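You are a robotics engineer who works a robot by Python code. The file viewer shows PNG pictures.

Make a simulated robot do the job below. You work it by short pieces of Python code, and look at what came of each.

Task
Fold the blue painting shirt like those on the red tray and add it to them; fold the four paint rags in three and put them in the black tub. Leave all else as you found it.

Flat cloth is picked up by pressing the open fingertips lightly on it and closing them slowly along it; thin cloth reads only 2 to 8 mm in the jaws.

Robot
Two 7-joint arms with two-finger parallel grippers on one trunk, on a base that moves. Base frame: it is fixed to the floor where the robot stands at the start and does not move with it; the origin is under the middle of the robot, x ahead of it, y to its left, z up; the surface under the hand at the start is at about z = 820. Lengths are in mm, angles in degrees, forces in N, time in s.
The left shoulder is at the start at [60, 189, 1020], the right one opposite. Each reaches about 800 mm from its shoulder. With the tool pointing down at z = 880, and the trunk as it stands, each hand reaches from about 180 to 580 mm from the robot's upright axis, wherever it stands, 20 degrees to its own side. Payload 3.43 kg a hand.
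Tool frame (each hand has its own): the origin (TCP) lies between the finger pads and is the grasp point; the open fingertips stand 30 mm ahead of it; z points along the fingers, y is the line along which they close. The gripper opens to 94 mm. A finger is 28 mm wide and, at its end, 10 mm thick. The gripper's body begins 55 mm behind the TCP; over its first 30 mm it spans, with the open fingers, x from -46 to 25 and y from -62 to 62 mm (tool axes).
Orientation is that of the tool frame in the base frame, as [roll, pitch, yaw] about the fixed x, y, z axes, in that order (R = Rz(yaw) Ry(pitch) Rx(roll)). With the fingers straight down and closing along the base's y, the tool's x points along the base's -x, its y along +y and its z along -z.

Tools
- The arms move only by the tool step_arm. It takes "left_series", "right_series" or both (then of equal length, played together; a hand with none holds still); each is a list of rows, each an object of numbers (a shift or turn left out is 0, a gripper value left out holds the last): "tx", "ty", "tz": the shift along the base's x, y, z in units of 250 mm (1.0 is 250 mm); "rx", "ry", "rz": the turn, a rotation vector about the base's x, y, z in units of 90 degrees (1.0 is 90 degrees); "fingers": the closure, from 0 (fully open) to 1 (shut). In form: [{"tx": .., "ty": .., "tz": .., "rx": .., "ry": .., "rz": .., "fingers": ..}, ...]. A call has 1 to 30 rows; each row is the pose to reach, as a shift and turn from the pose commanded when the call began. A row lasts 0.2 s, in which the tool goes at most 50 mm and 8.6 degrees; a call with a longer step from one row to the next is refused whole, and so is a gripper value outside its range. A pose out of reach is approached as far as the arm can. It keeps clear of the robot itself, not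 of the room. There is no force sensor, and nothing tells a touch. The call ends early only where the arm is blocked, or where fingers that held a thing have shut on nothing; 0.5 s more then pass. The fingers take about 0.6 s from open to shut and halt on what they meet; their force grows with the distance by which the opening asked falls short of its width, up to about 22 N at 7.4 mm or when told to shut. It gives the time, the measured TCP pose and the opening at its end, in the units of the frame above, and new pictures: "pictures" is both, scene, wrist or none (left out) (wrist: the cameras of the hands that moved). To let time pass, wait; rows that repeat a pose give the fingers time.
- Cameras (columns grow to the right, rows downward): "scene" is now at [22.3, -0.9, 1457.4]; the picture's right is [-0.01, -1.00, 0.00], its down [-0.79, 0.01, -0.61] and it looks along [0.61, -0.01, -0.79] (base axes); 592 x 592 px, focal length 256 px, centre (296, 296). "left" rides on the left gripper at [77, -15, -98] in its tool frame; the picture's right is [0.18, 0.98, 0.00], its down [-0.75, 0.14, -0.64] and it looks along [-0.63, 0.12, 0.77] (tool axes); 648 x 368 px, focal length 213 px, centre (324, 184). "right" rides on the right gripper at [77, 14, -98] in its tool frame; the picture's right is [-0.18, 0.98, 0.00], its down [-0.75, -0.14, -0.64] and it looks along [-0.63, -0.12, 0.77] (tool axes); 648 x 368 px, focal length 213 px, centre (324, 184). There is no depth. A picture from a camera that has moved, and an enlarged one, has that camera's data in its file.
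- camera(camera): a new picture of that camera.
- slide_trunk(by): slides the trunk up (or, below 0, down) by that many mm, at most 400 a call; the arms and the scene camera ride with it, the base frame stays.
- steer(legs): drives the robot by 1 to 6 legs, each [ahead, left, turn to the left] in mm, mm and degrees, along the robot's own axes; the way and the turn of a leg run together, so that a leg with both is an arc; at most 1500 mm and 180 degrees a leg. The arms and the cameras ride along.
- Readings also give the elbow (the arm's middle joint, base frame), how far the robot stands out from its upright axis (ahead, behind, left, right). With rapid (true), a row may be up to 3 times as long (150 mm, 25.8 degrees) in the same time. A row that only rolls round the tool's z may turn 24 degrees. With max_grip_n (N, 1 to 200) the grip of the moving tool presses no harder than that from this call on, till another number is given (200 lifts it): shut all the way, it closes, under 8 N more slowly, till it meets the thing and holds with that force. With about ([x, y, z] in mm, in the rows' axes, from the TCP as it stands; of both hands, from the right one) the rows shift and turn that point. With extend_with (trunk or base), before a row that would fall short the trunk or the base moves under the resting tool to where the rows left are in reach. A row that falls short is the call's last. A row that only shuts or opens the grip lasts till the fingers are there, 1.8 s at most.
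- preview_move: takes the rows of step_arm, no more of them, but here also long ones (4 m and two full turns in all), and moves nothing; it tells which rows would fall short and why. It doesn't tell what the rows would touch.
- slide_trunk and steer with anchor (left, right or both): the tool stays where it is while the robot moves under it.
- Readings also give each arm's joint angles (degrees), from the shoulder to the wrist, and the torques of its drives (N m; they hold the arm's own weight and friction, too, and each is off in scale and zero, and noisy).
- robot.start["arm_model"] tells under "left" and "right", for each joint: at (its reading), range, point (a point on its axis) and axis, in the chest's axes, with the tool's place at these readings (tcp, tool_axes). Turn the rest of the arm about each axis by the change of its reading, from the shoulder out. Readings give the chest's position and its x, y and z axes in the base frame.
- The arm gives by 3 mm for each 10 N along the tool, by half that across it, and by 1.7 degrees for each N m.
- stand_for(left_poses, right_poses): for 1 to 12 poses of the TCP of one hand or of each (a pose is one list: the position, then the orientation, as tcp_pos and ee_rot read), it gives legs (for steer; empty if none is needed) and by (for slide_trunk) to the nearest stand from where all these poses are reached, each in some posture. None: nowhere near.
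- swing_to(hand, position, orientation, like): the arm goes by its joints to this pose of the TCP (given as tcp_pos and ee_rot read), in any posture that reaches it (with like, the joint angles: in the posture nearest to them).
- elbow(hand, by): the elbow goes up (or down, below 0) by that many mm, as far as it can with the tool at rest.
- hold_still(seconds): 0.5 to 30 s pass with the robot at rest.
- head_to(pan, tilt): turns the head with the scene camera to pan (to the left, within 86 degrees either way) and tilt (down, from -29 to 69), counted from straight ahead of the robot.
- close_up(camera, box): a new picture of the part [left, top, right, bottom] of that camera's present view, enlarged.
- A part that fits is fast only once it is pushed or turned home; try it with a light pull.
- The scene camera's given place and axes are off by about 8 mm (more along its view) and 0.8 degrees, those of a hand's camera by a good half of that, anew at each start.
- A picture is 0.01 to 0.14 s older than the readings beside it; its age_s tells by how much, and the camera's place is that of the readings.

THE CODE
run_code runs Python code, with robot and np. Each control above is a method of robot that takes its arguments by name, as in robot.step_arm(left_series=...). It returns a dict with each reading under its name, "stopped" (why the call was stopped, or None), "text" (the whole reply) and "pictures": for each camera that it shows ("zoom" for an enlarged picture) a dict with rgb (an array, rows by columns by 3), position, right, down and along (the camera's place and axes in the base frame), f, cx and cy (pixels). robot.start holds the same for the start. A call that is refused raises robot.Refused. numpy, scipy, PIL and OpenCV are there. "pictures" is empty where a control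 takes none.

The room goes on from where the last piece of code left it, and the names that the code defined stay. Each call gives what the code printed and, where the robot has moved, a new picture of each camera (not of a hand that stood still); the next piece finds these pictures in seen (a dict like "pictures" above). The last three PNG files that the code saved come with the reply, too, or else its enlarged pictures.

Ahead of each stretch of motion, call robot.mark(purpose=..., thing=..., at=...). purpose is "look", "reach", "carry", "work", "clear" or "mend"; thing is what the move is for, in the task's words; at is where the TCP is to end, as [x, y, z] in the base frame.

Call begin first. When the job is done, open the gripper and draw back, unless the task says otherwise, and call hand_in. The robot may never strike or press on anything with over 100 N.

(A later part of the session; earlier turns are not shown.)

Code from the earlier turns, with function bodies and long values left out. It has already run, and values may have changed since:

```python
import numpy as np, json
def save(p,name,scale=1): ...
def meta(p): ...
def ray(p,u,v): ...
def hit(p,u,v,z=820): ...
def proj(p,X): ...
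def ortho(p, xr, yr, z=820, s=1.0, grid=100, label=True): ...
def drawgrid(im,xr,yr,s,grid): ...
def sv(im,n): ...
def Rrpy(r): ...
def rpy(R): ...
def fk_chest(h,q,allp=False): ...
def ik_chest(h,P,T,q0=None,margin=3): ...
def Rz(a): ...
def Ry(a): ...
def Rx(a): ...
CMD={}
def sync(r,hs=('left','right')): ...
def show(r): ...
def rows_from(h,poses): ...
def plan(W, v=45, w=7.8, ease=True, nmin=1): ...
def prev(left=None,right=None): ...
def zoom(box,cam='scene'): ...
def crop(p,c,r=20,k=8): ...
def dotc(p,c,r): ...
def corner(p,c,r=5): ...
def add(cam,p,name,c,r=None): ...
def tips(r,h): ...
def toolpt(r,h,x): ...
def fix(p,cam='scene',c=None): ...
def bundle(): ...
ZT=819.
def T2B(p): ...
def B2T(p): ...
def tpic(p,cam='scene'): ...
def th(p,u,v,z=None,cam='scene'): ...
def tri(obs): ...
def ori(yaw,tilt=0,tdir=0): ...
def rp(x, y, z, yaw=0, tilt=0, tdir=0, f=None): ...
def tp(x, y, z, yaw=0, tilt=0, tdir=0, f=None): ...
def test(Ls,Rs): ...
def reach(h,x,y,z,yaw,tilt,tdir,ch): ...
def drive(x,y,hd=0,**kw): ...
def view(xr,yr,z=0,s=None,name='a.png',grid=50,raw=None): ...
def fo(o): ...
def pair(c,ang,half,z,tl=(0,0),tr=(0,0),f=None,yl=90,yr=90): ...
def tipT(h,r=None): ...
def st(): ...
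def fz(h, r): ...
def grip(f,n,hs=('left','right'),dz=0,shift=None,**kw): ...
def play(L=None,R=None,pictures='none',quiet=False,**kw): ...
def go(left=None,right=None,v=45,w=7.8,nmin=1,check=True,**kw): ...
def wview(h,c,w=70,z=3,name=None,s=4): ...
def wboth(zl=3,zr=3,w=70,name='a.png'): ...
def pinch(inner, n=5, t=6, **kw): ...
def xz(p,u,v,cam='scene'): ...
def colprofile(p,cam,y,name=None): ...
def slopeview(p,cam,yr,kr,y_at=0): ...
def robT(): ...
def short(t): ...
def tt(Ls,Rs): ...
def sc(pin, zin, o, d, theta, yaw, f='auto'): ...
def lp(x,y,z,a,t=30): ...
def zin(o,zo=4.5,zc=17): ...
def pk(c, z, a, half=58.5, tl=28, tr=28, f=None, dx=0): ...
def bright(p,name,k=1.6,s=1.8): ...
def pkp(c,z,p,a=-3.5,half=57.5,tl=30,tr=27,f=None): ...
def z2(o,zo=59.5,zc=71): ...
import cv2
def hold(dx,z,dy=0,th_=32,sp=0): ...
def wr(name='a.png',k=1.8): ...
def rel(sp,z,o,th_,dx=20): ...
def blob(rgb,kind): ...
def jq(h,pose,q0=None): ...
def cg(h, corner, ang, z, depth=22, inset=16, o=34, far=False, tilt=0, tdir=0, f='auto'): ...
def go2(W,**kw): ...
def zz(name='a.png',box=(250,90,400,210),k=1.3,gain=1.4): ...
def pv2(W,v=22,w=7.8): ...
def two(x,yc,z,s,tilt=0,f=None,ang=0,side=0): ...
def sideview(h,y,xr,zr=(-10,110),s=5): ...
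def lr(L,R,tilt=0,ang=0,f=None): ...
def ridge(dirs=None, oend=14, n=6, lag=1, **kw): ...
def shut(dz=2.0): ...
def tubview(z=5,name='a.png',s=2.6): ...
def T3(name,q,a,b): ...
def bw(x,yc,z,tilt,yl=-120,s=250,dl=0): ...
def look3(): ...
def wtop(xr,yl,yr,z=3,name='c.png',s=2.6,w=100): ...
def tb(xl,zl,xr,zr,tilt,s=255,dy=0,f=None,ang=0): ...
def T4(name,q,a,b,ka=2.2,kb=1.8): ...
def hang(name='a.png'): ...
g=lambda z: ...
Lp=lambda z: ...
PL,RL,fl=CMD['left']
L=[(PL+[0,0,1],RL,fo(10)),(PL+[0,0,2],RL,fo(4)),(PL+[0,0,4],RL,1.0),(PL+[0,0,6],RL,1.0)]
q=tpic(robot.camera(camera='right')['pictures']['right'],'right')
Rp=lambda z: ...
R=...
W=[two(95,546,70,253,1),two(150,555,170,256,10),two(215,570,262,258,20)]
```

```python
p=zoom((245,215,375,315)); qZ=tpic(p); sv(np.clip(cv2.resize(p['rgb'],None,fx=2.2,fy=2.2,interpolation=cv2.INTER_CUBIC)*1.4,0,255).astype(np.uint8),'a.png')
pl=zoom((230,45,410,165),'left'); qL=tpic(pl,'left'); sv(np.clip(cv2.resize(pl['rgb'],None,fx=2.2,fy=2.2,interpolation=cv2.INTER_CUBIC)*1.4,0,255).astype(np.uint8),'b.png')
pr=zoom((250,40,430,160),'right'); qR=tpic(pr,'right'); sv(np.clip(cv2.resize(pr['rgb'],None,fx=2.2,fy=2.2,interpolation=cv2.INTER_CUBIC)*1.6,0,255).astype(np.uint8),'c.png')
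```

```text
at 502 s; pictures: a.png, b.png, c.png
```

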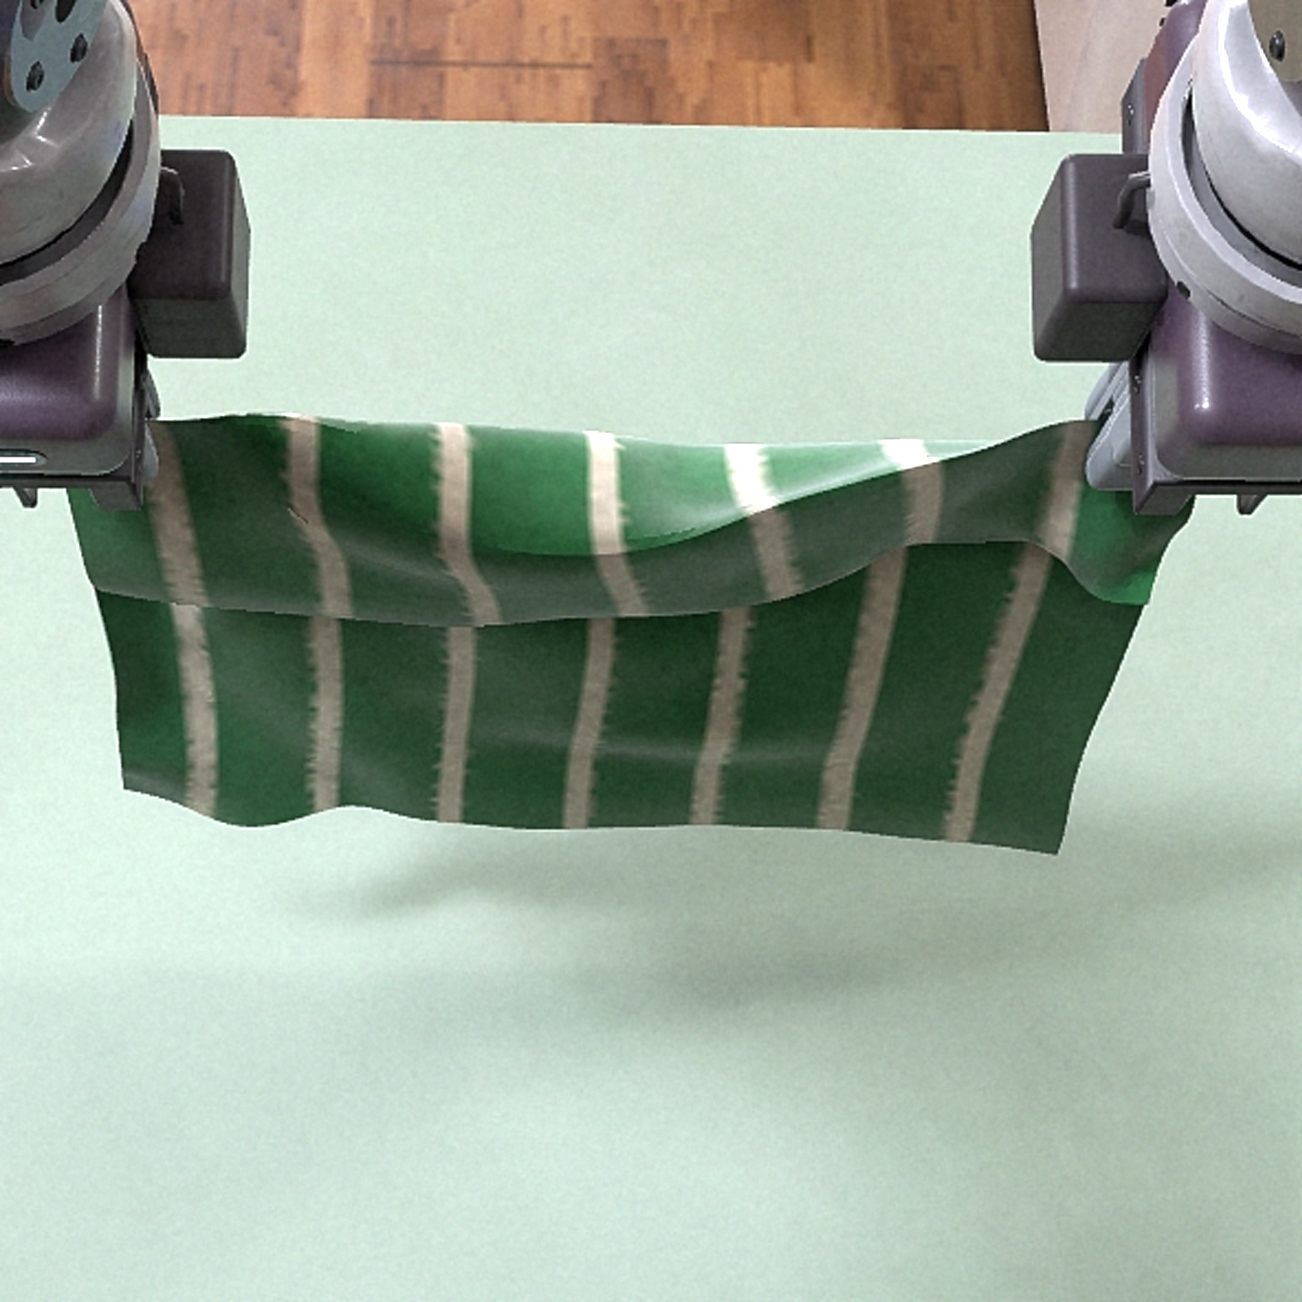

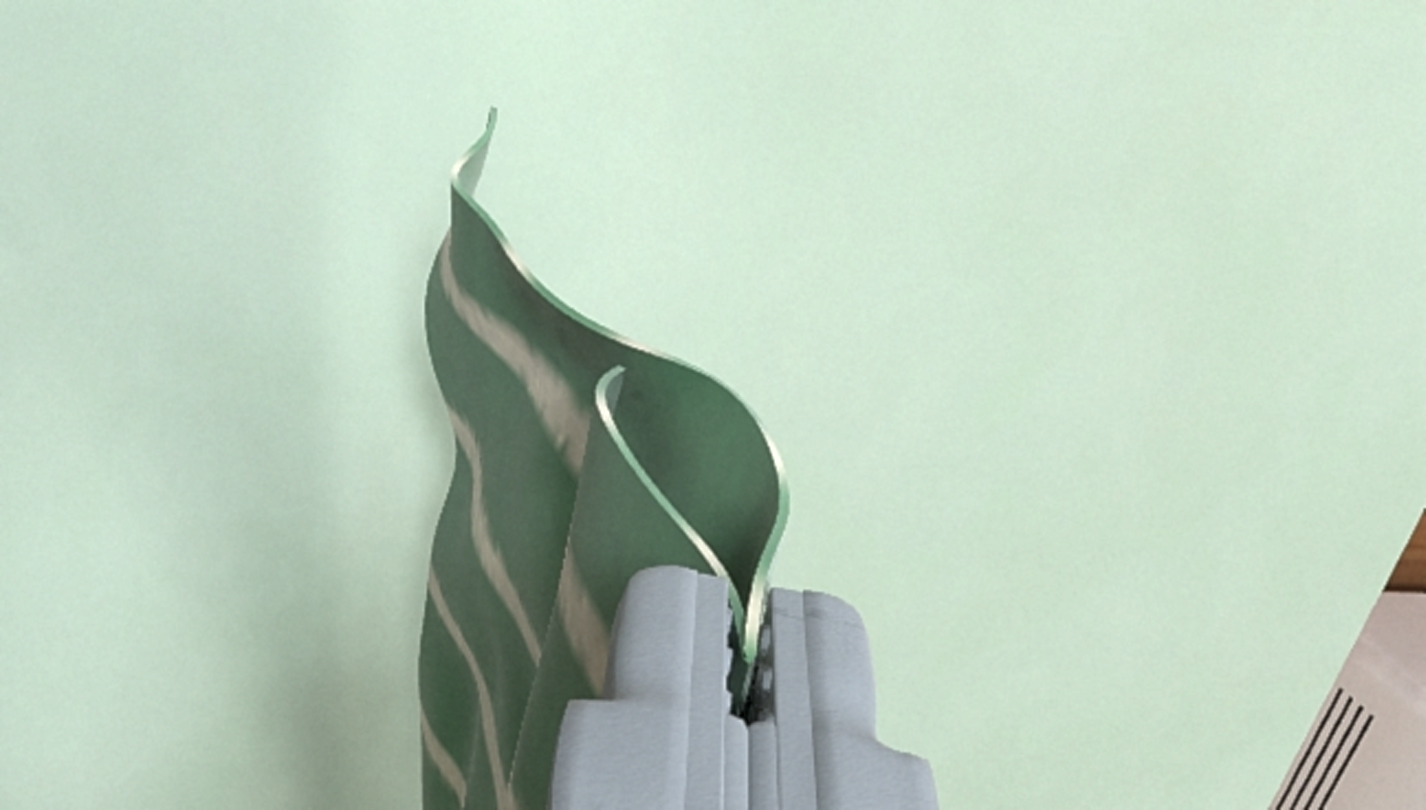

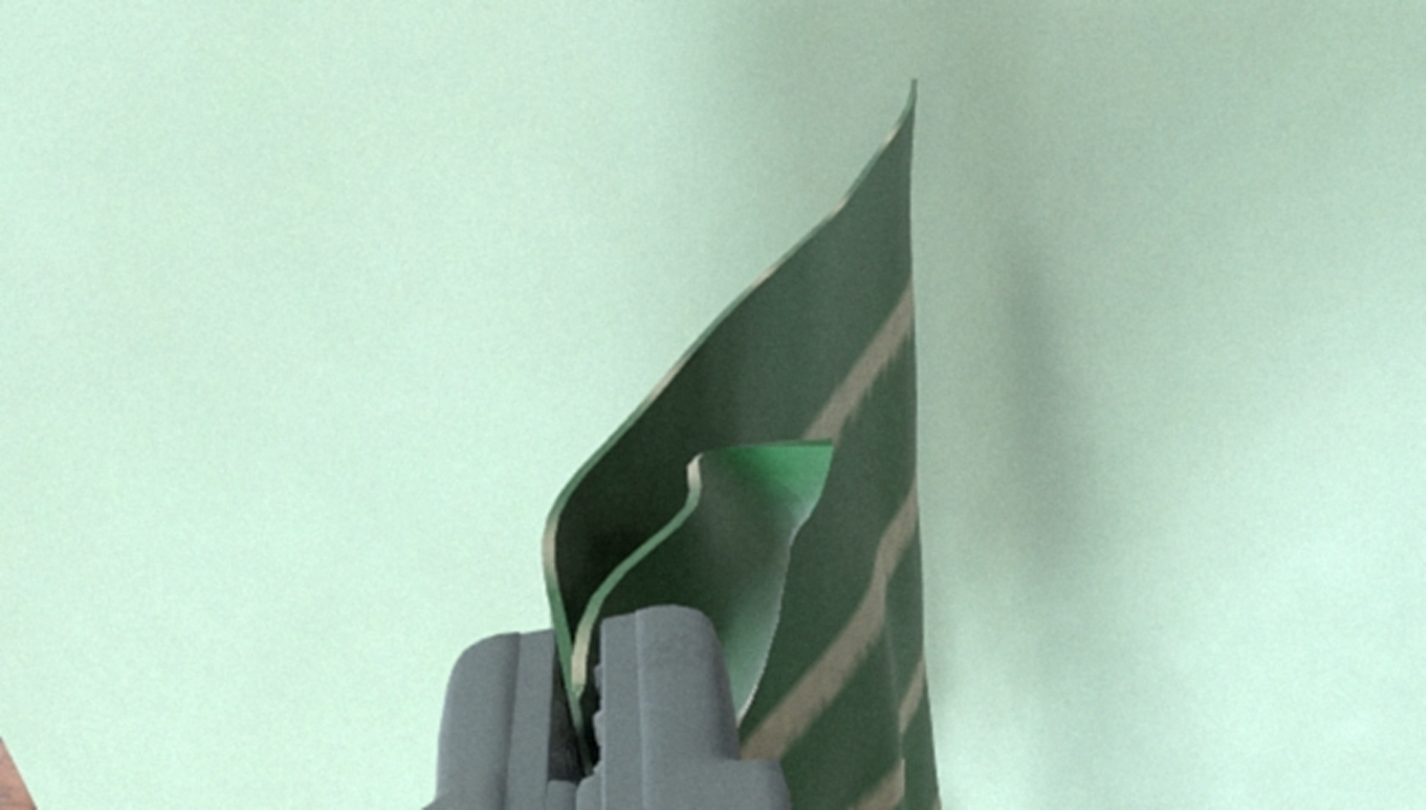

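```python
T4('hem L',qL,(494,108),(124,788),2.2,2.2)
T4('flap L',qL,(625,368),(100,594),2.2,2.2)
T4('hem R',qR,(914,80),(1058,853),2.2,2.2)
T4('flap R',qR,(833,441),(1146,604),2.2,2.2)
T4('hem s7',qR,(912,298),(960,843),2.2,2.2)
T4('hem s6',qR,(915,500),(835,830),2.2,2.2)
T4('hem s1',qL,(447,245),(204,818),2.2,2.2)
T4('hem s2',qL,(452,418),(325,810),2.2,2.2)
T4('hem s3',qL,(432,578),(450,822),2.2,2.2)
T4('flap s1',qL,(570,560),(188,604),2.2,2.2)
```

```text
hem L [229.1 717.4  77.7] [array([-4.5, -6.4]), array([ 2.9, -2.9])]
flap L [223.  709.6 187.6] [array([-9., -9.]), array([ 3.3, -5.2])]
hem R [222.  424.   57.1] [array([ 0.8, -1. ]), array([-0.4, -0.5])]
flap R [203.3 431.6 211.4] [array([-1.5,  1.3]), array([0.4, 0.7])]
hem s7 [220.3 458.3  68.2] [array([ 4.5, -4.8]), array([-2.2, -3. ])]
hem s6 [220.6 498.   73.9] [array([ 4. , -3.5]), array([-1.8, -2.9])]
hem s1 [221.6 691.7  74.2] [array([-6. , -7.3]), array([ 3.6, -4. ])]
hem s2 [225.7 654.9  72.8] [array([-4.3, -4.5]), array([ 2.4, -3.2])]
hem s3 [223.4 615.6  71.1] [array([-4.5, -4. ]), array([ 2.3, -3.6])]
flap s1 [215.6 684.1 194.5] [array([-10.4,  -8.8]), array([ 3.4, -6.2])]
at 502 s; pictures: none, as the robot has not moved
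```

```python
robot.mark(purpose='carry',thing='green paint rag to the black tub',at=T2B([405,-463,ZT+320]).tolist())
W=[two(320,582,288,259,27),two(402,591,298,260,32)]
print(pv2(W)); go2(W,v=34,quiet=True); st()
r=drive(-219,-461); st()
Z=view((330,620),(-680,-250),z=30,name='a.png',raw='b.png'); qZ=tpic(Z)
wr('c.png',1.8)
```

```text
(10, 'every row is in reach')
left tip [402.3 721.7 297. ] cmd [402. 721. 298.] open 3.0 tq [0.41, -13.64, -10.0, -5.44, -0.13, -0.74, -0.04]
right tip [402.5 461.1 297.5] cmd [402. 461. 298.] open 3.0 tq [0.24, -13.37, -8.82, -5.32, -0.13, -0.63, -0.02]
t 509.7 stop None | base [30.0, -460.9, -11.1] chest z 1158.8
  left [652.8, -451.1, 1141.6] [148.0, 0.0, 78.6] open 3.0 q [-7.6, 20.0, 19.6, 77.4, -7.6, 31.3, -77.1]
  right [603.0, -706.6, 1141.8] [-148.1, 0.0, -101.1] open 3.0 q [-7.6, 26.2, 7.1, 85.1, -8.0, 30.1, -76.7]
table pose [-231.7 -448.4   -1.5]
left tip [ 391.5 -335.   297.2] cmd [ 391.5 -335.   297.2] open 3.0 tq [0.47, -13.52, -10.11, -5.66, -0.11, -0.69, -0.05]
right tip [ 385.5 -595.2  297.3] cmd [ 385.5 -595.2  297.3] open 3.0 tq [0.1, -13.46, -9.08, -5.29, 0.01, -0.62, -0.09]
at 510 s; pictures: scene, right, left, a.png, b.png, c.png
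```

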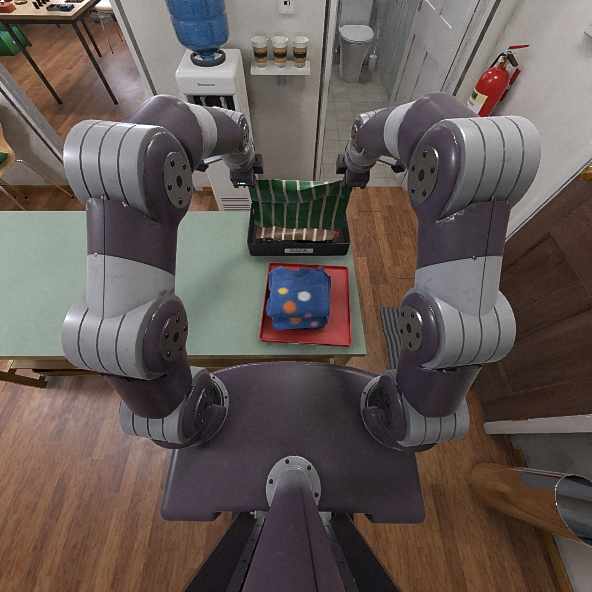

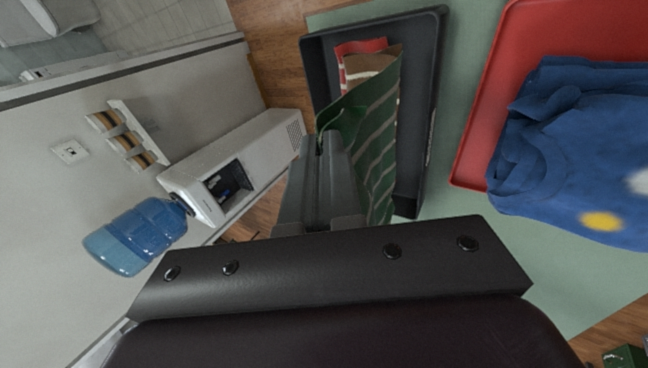

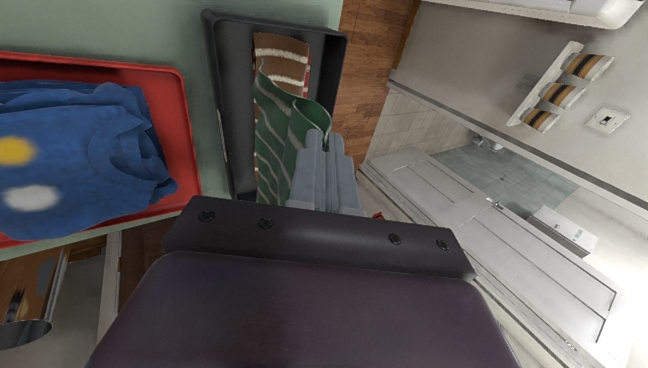

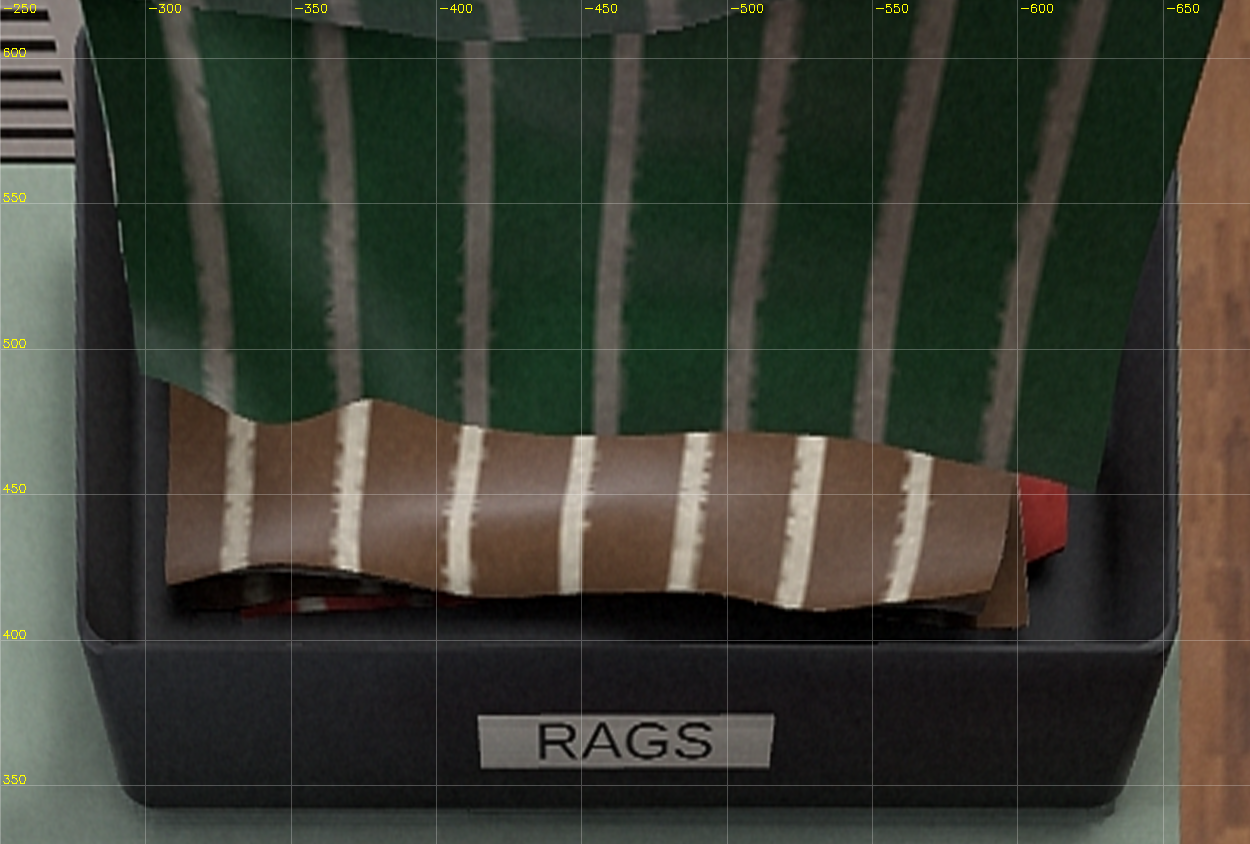

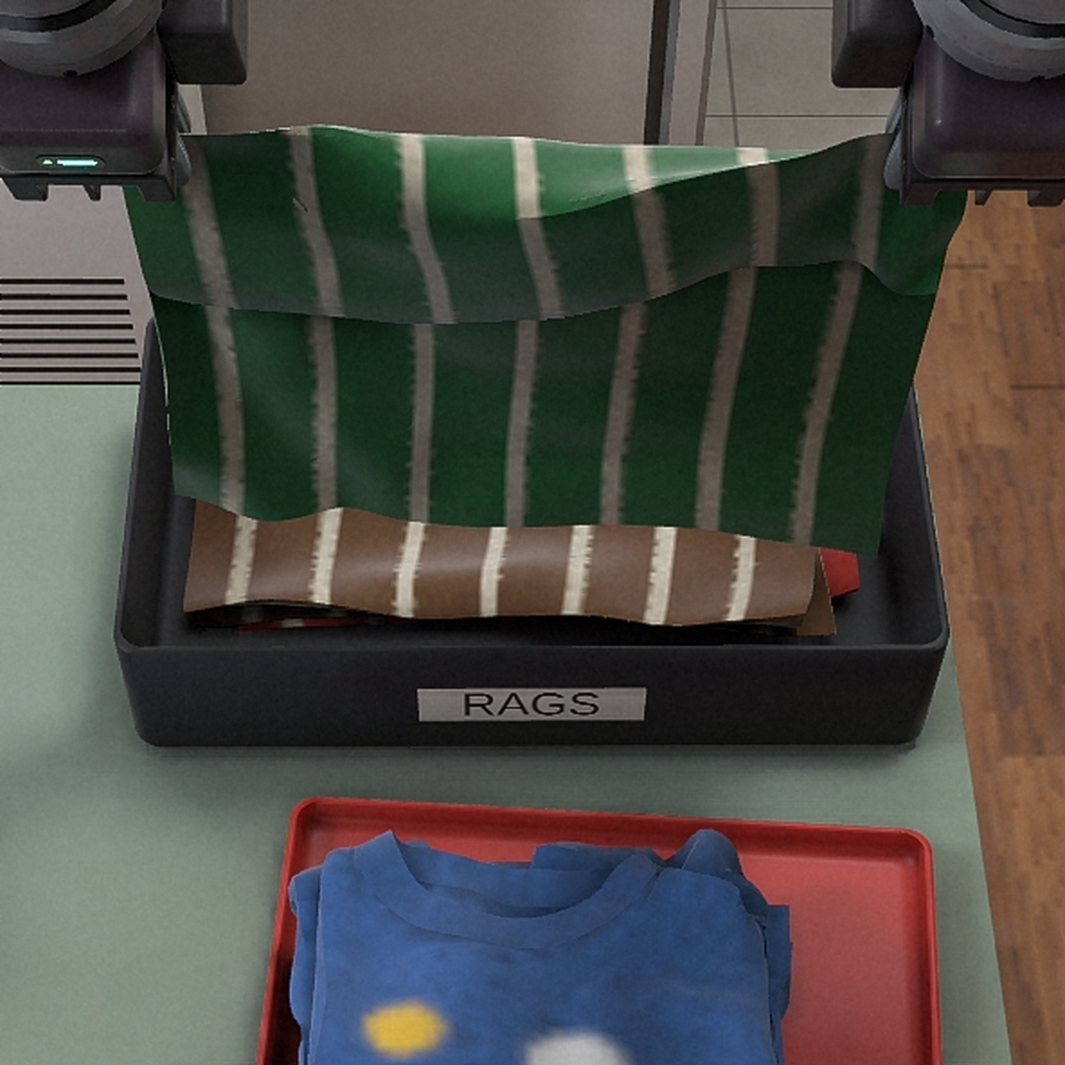

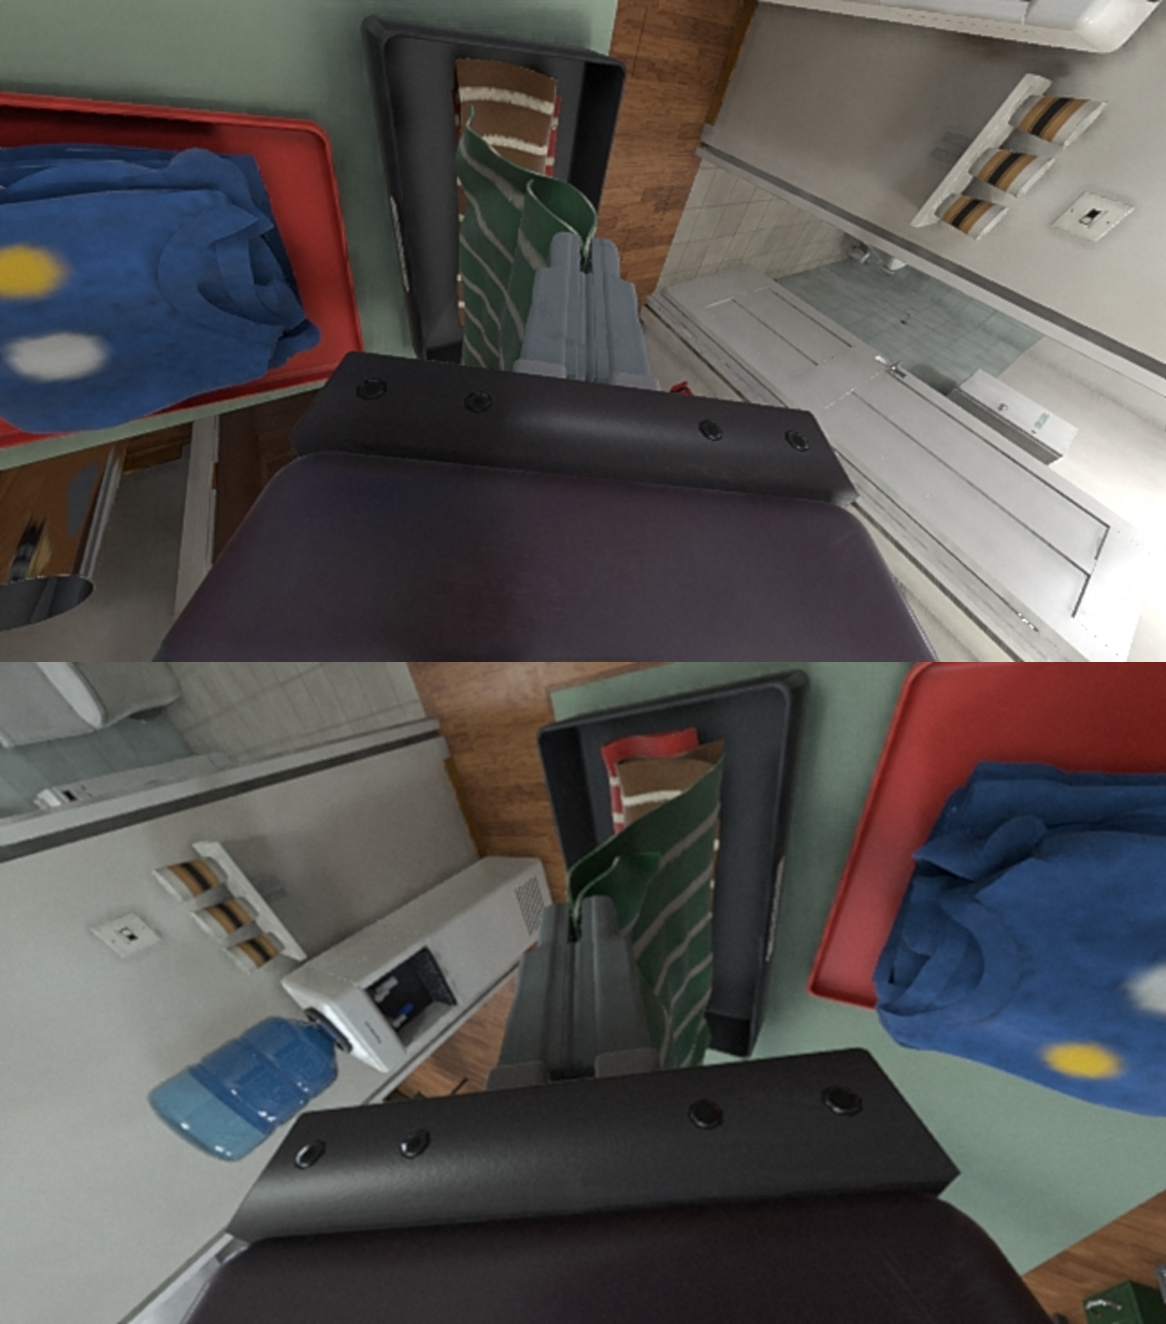

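```python
qL=tpic(robot.camera(camera='left')['pictures']['left'],'left'); qR=tpic(robot.camera(camera='right')['pictures']['right'],'right')
T4('hem L',qL,(472,107),(175,494),1.8,1.8)
T4('hem R',qR,(723,90),(878,555),1.8,1.8)
T4('brown near L',qL,(457,60),(185,610),1.8,1.8)
T4('brown near R bottom',qR,(724,79),(836,634),1.8,1.8)
T4('brown near R top',qR,(712,99),(810,612),1.8,1.8)
T4('red near R',qR,(695,67),(858,590),1.8,1.8)
T4('tub near L',qL,(372,22),(118,640),1.8,1.8)
T4('tub near R',qR,(800,14),(946,640),1.8,1.8)
YT=-462
W=[tb(412,222,416,232,32,260),tb(470,172,474,178,32,260),tb(521,132,524,138,32,260)]
print(pv2(W))
```

```text
hem L [ 411.1 -318.4  115.7] [array([-2.2, -3.2]), array([ 3.9, -3.5])]
hem R [ 396.1 -610.6   92. ] [array([ 0.7, -1.1]), array([-1.3, -1. ])]
brown near L [ 434.5 -307.3   16.6] [array([-1.3, -2.3]), array([ 3. , -2.1])]
brown near R bottom [ 417.3 -604.7   17.7] [array([ 0.8, -1.3]), array([-1.7, -1.3])]
brown near R top [ 424.9 -592.4   24.2] [array([ 0.8, -1.2]), array([-1.7, -1.4])]
red near R [ 440.1 -616.5   21.6] [array([ 0.6, -1.1]), array([-1.4, -1.1])]
tub near L [ 366.  -287.7   72.4] [array([0.5, 0.9]), array([-1. ,  0.5])]
tub near R [ 357.8 -640.    80. ] [array([-1. ,  1.8]), array([1.8, 0.9])]
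(12, 'every row is in reach')
at 510 s; pictures: scene
```

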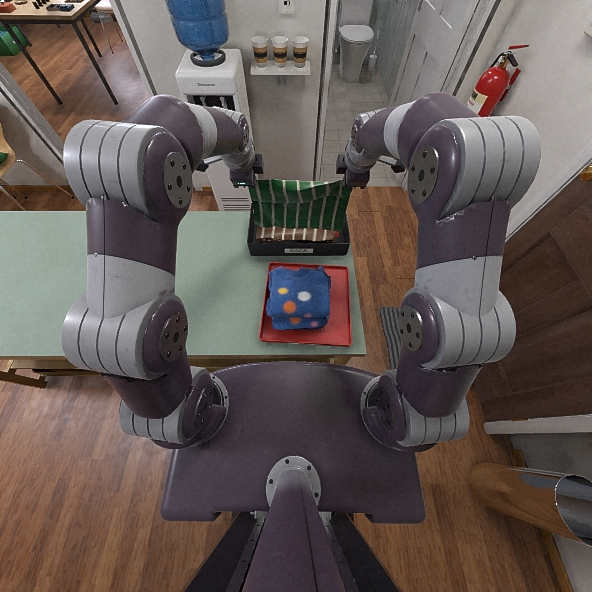

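```python
robot.mark(purpose='work',thing='green paint rag, second fold in the black tub',at=T2B([521,-460,ZT+160]).tolist())
YT=-459
W=[tb(394,226,400,240,32,260),tb(425,203,430,219,32,260),tb(475,168,478,182,32,260),tb(521,129,524,140,32,260)]
print(pv2(W)); go2(W,v=22,quiet=True); st()
Z=view((370,600),(-660,-270),z=30,name='a.png',raw=None); qZ=tpic(Z)
zz('b.png',box=(180,20,440,220),k=1.25,gain=1.5)
tubview(30,'c.png')
```

```text
(12, 'every row is in reach')
left tip [ 520.9 -326.7  128.5] cmd [ 521. -329.  129.] open 3.0 tq [0.49, -19.18, -11.39, -5.66, -0.06, -0.68, -0.09]
right tip [ 524.  -587.7  139.9] cmd [ 524. -589.  140.] open 3.0 tq [0.41, -19.36, -10.62, -5.52, 0.04, -0.58, -0.08]
at 514 s; pictures: scene, right, left, a.png, b.png, c.png
```

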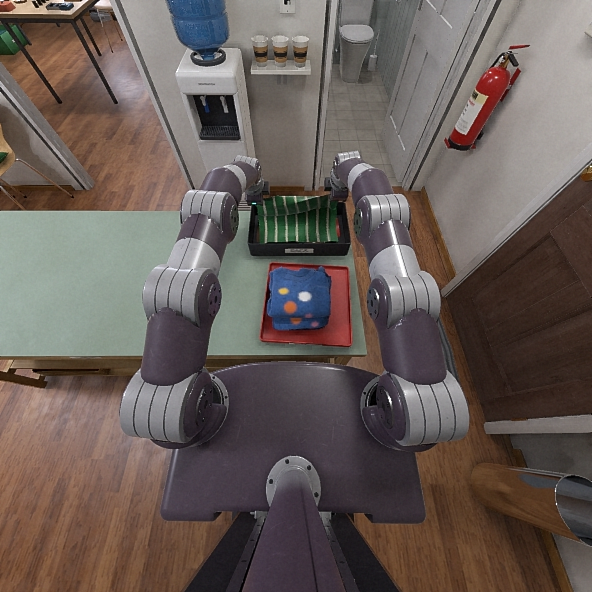

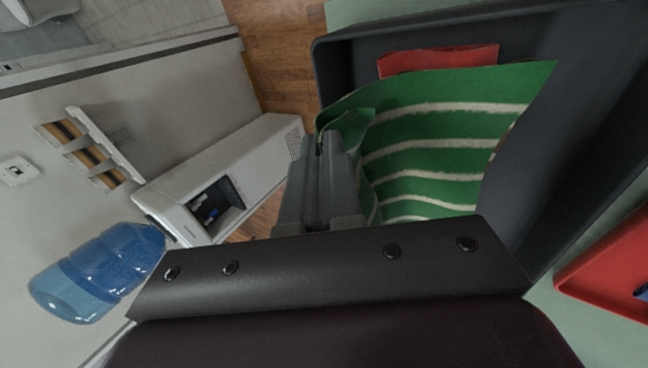

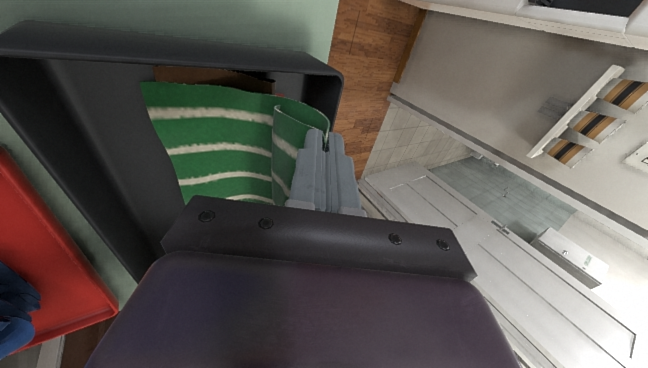

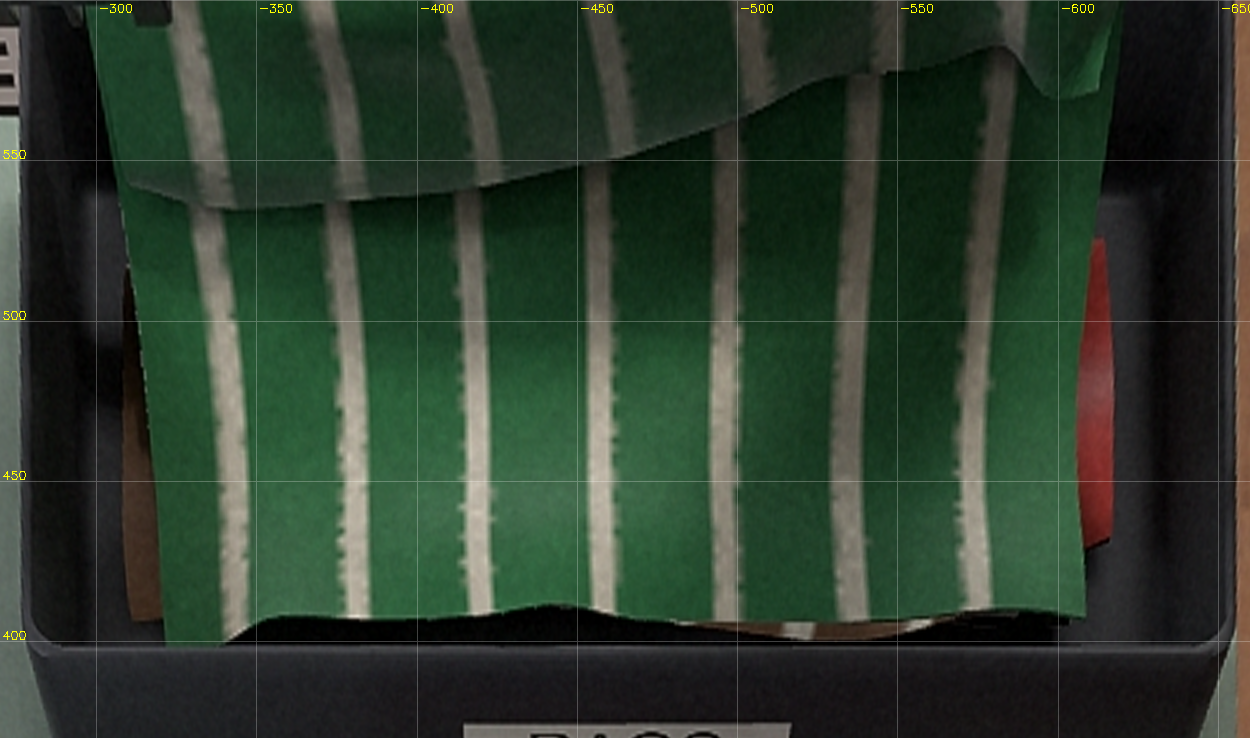

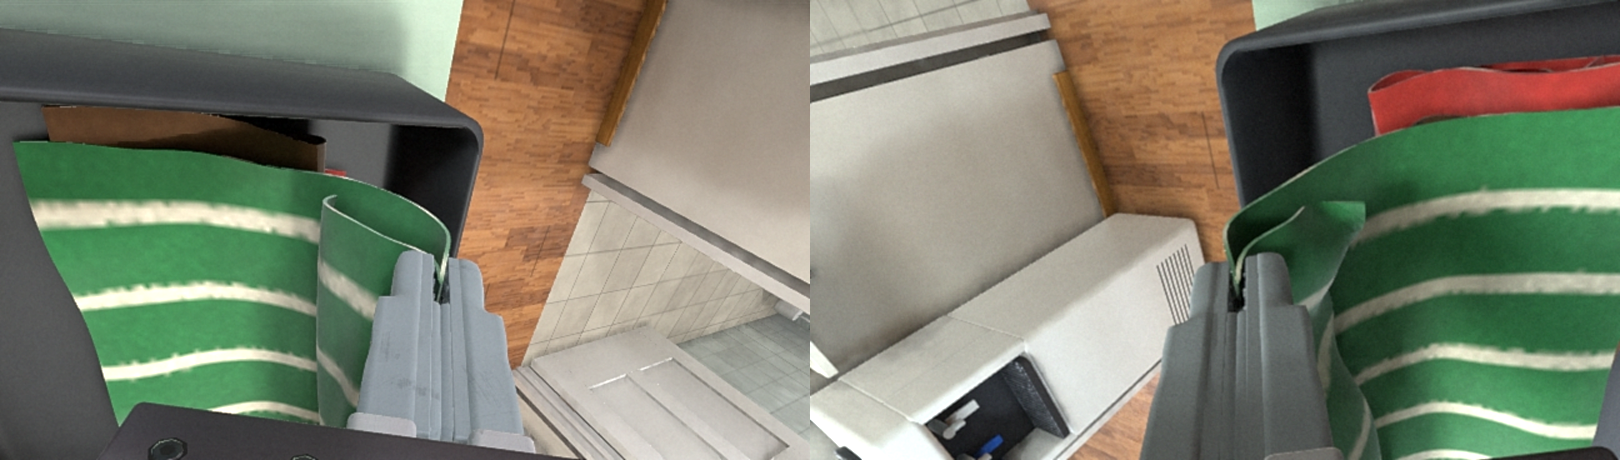

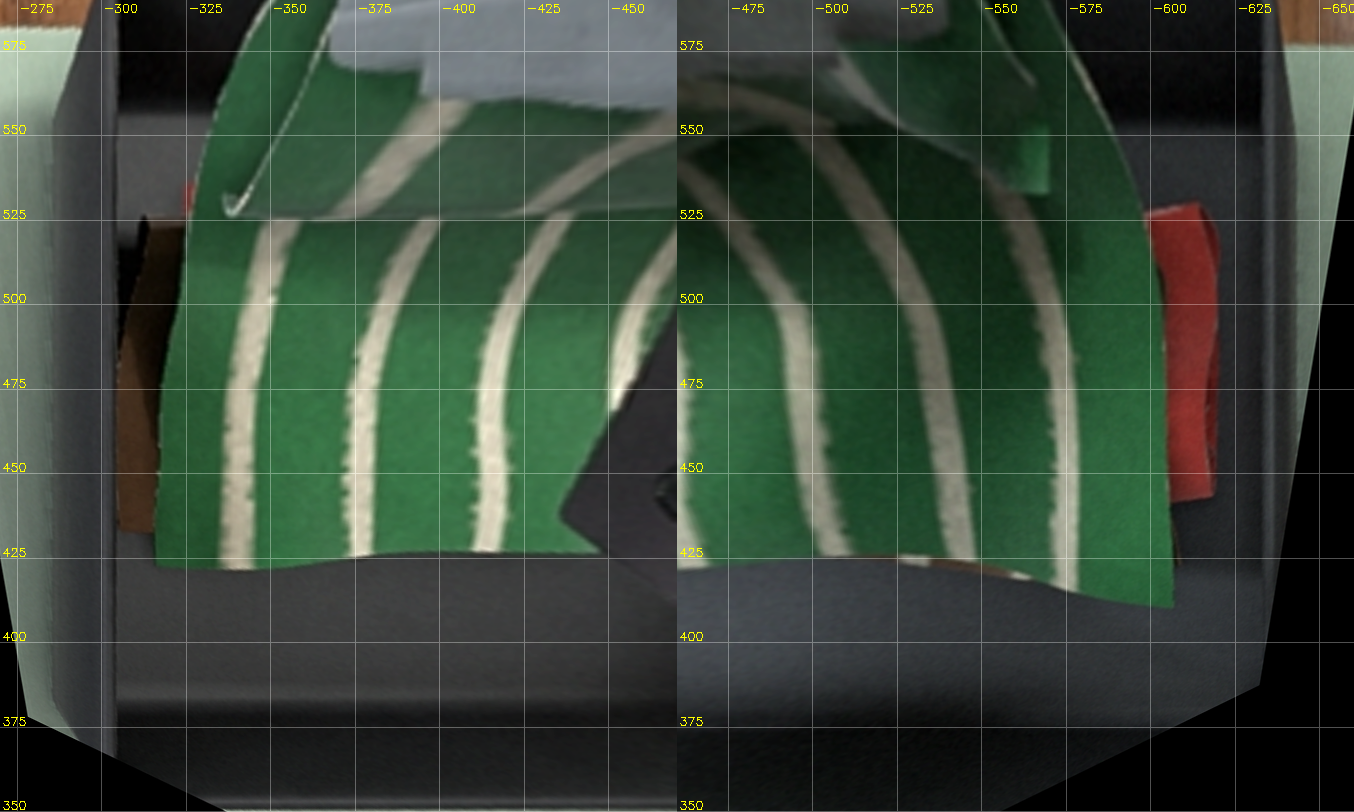

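```python
W=[tb(495,112,497,121,30,260),tb(465,88,462,93,27,260),tb(438,53,432,53,24,260)]
print(pv2(W)); go2(W,v=18,quiet=True); st()
Z=view((370,600),(-660,-270),z=40,name='a.png',raw=None); qZ=tpic(Z)
zz('b.png',box=(200,40,460,220),k=1.25,gain=1.5)
tubview(40,'c.png')
```

```text
(7, 'every row is in reach')
left tip [ 437.6 -326.9   52.5] cmd [ 438. -329.   53.] open 3.0 tq [0.33, -17.94, -10.48, -4.65, -0.01, -0.47, -0.11]
right tip [ 431.  -586.9   53.2] cmd [ 432. -589.   53.] open 3.0 tq [0.33, -17.06, -9.79, -4.73, 0.07, -0.37, -0.08]
at 516 s; pictures: scene, right, left, a.png, b.png, c.png
```

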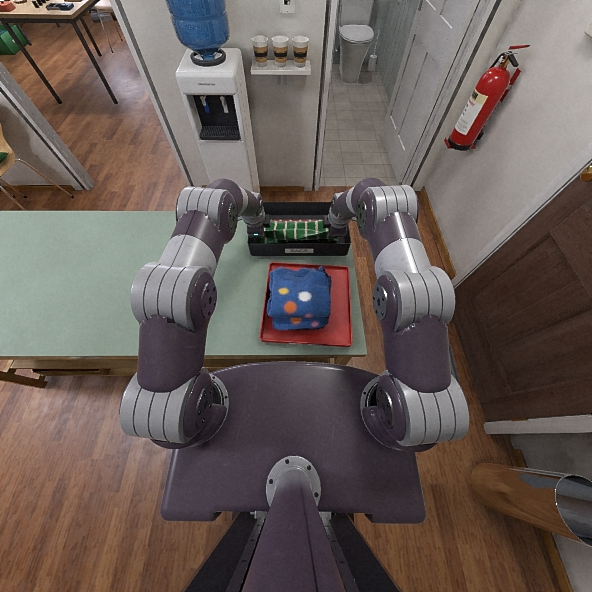

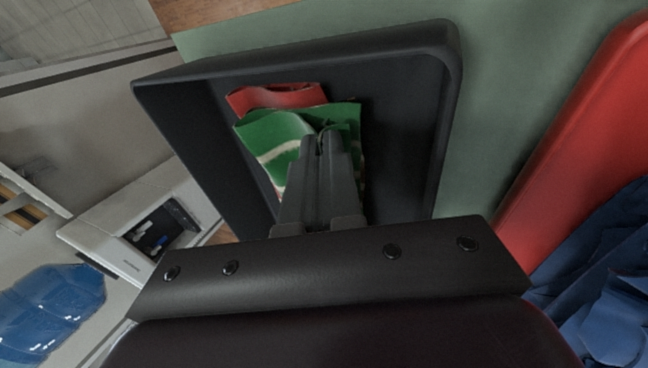

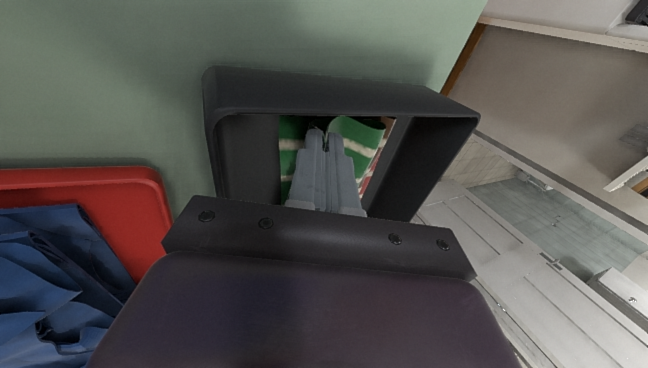

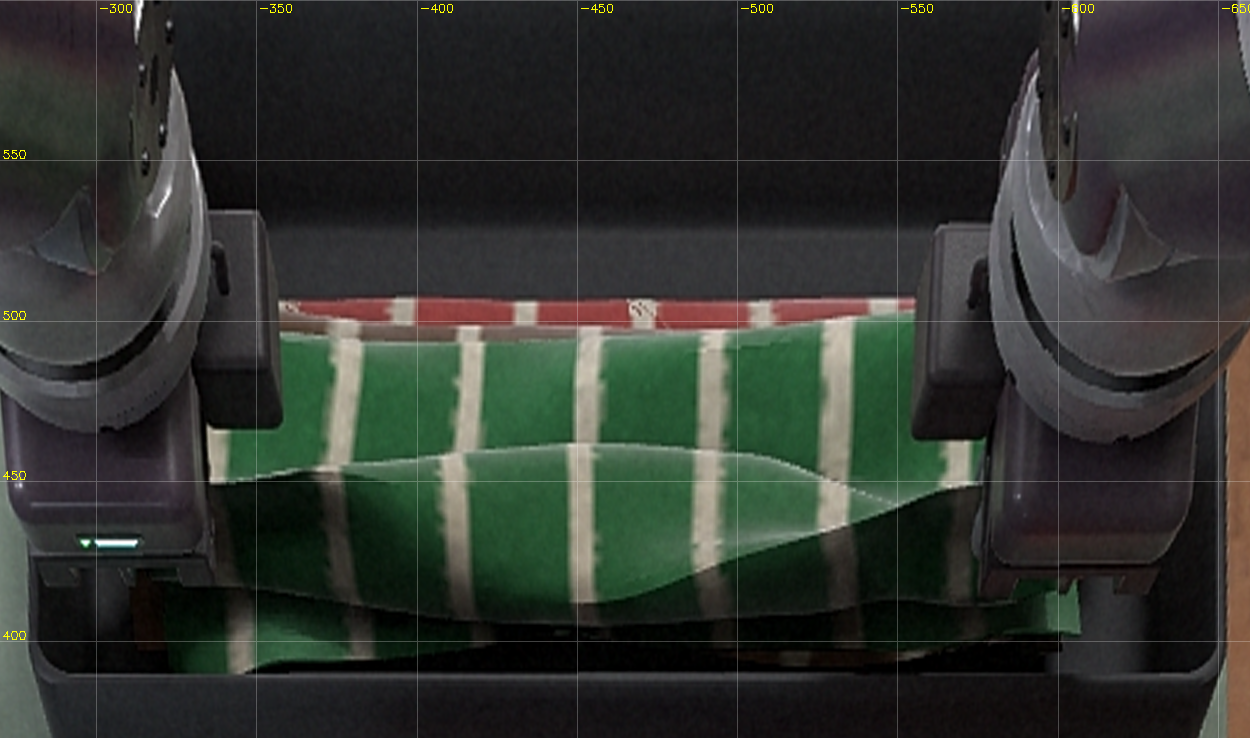

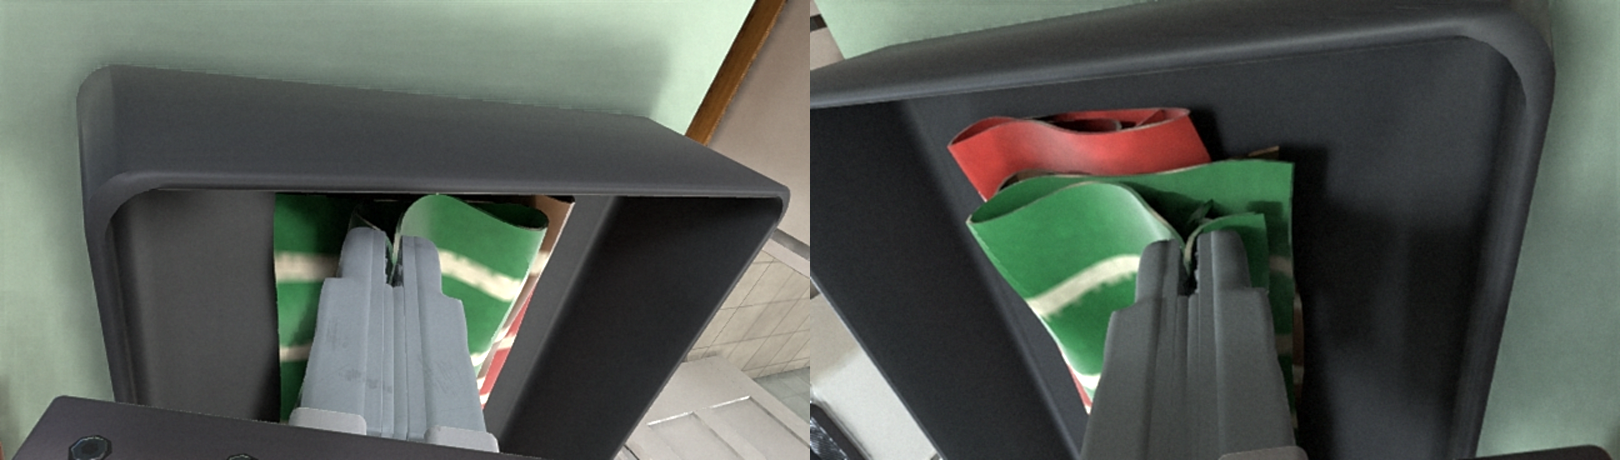

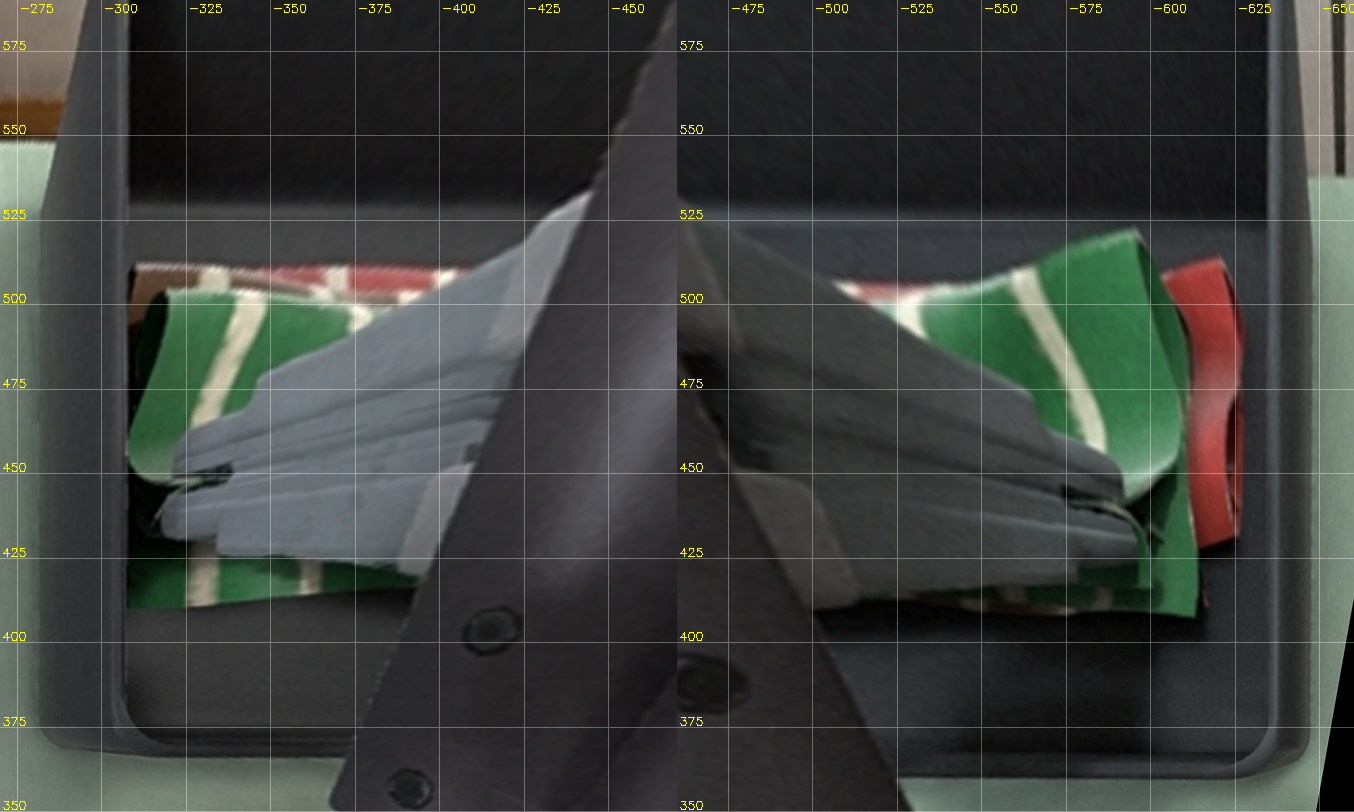

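```python
pr=zoom((295,95,385,165),'right'); sv(np.clip(cv2.resize(pr['rgb'],None,fx=2.2,fy=2.2,interpolation=cv2.INTER_CUBIC)*2.0,0,255).astype(np.uint8),'a.png')
pl=zoom((275,105,365,170),'left'); sv(np.clip(cv2.resize(pl['rgb'],None,fx=2.2,fy=2.2,interpolation=cv2.INTER_CUBIC)*2.2,0,255).astype(np.uint8),'b.png')
p=zoom((252,190,348,286)); sv(np.clip(cv2.resize(p['rgb'],None,fx=2.6,fy=2.6,interpolation=cv2.INTER_CUBIC)[350:1000]*2.4,0,255).astype(np.uint8),'c.png')
```

```text
at 516 s; pictures: a.png, b.png, c.png
```

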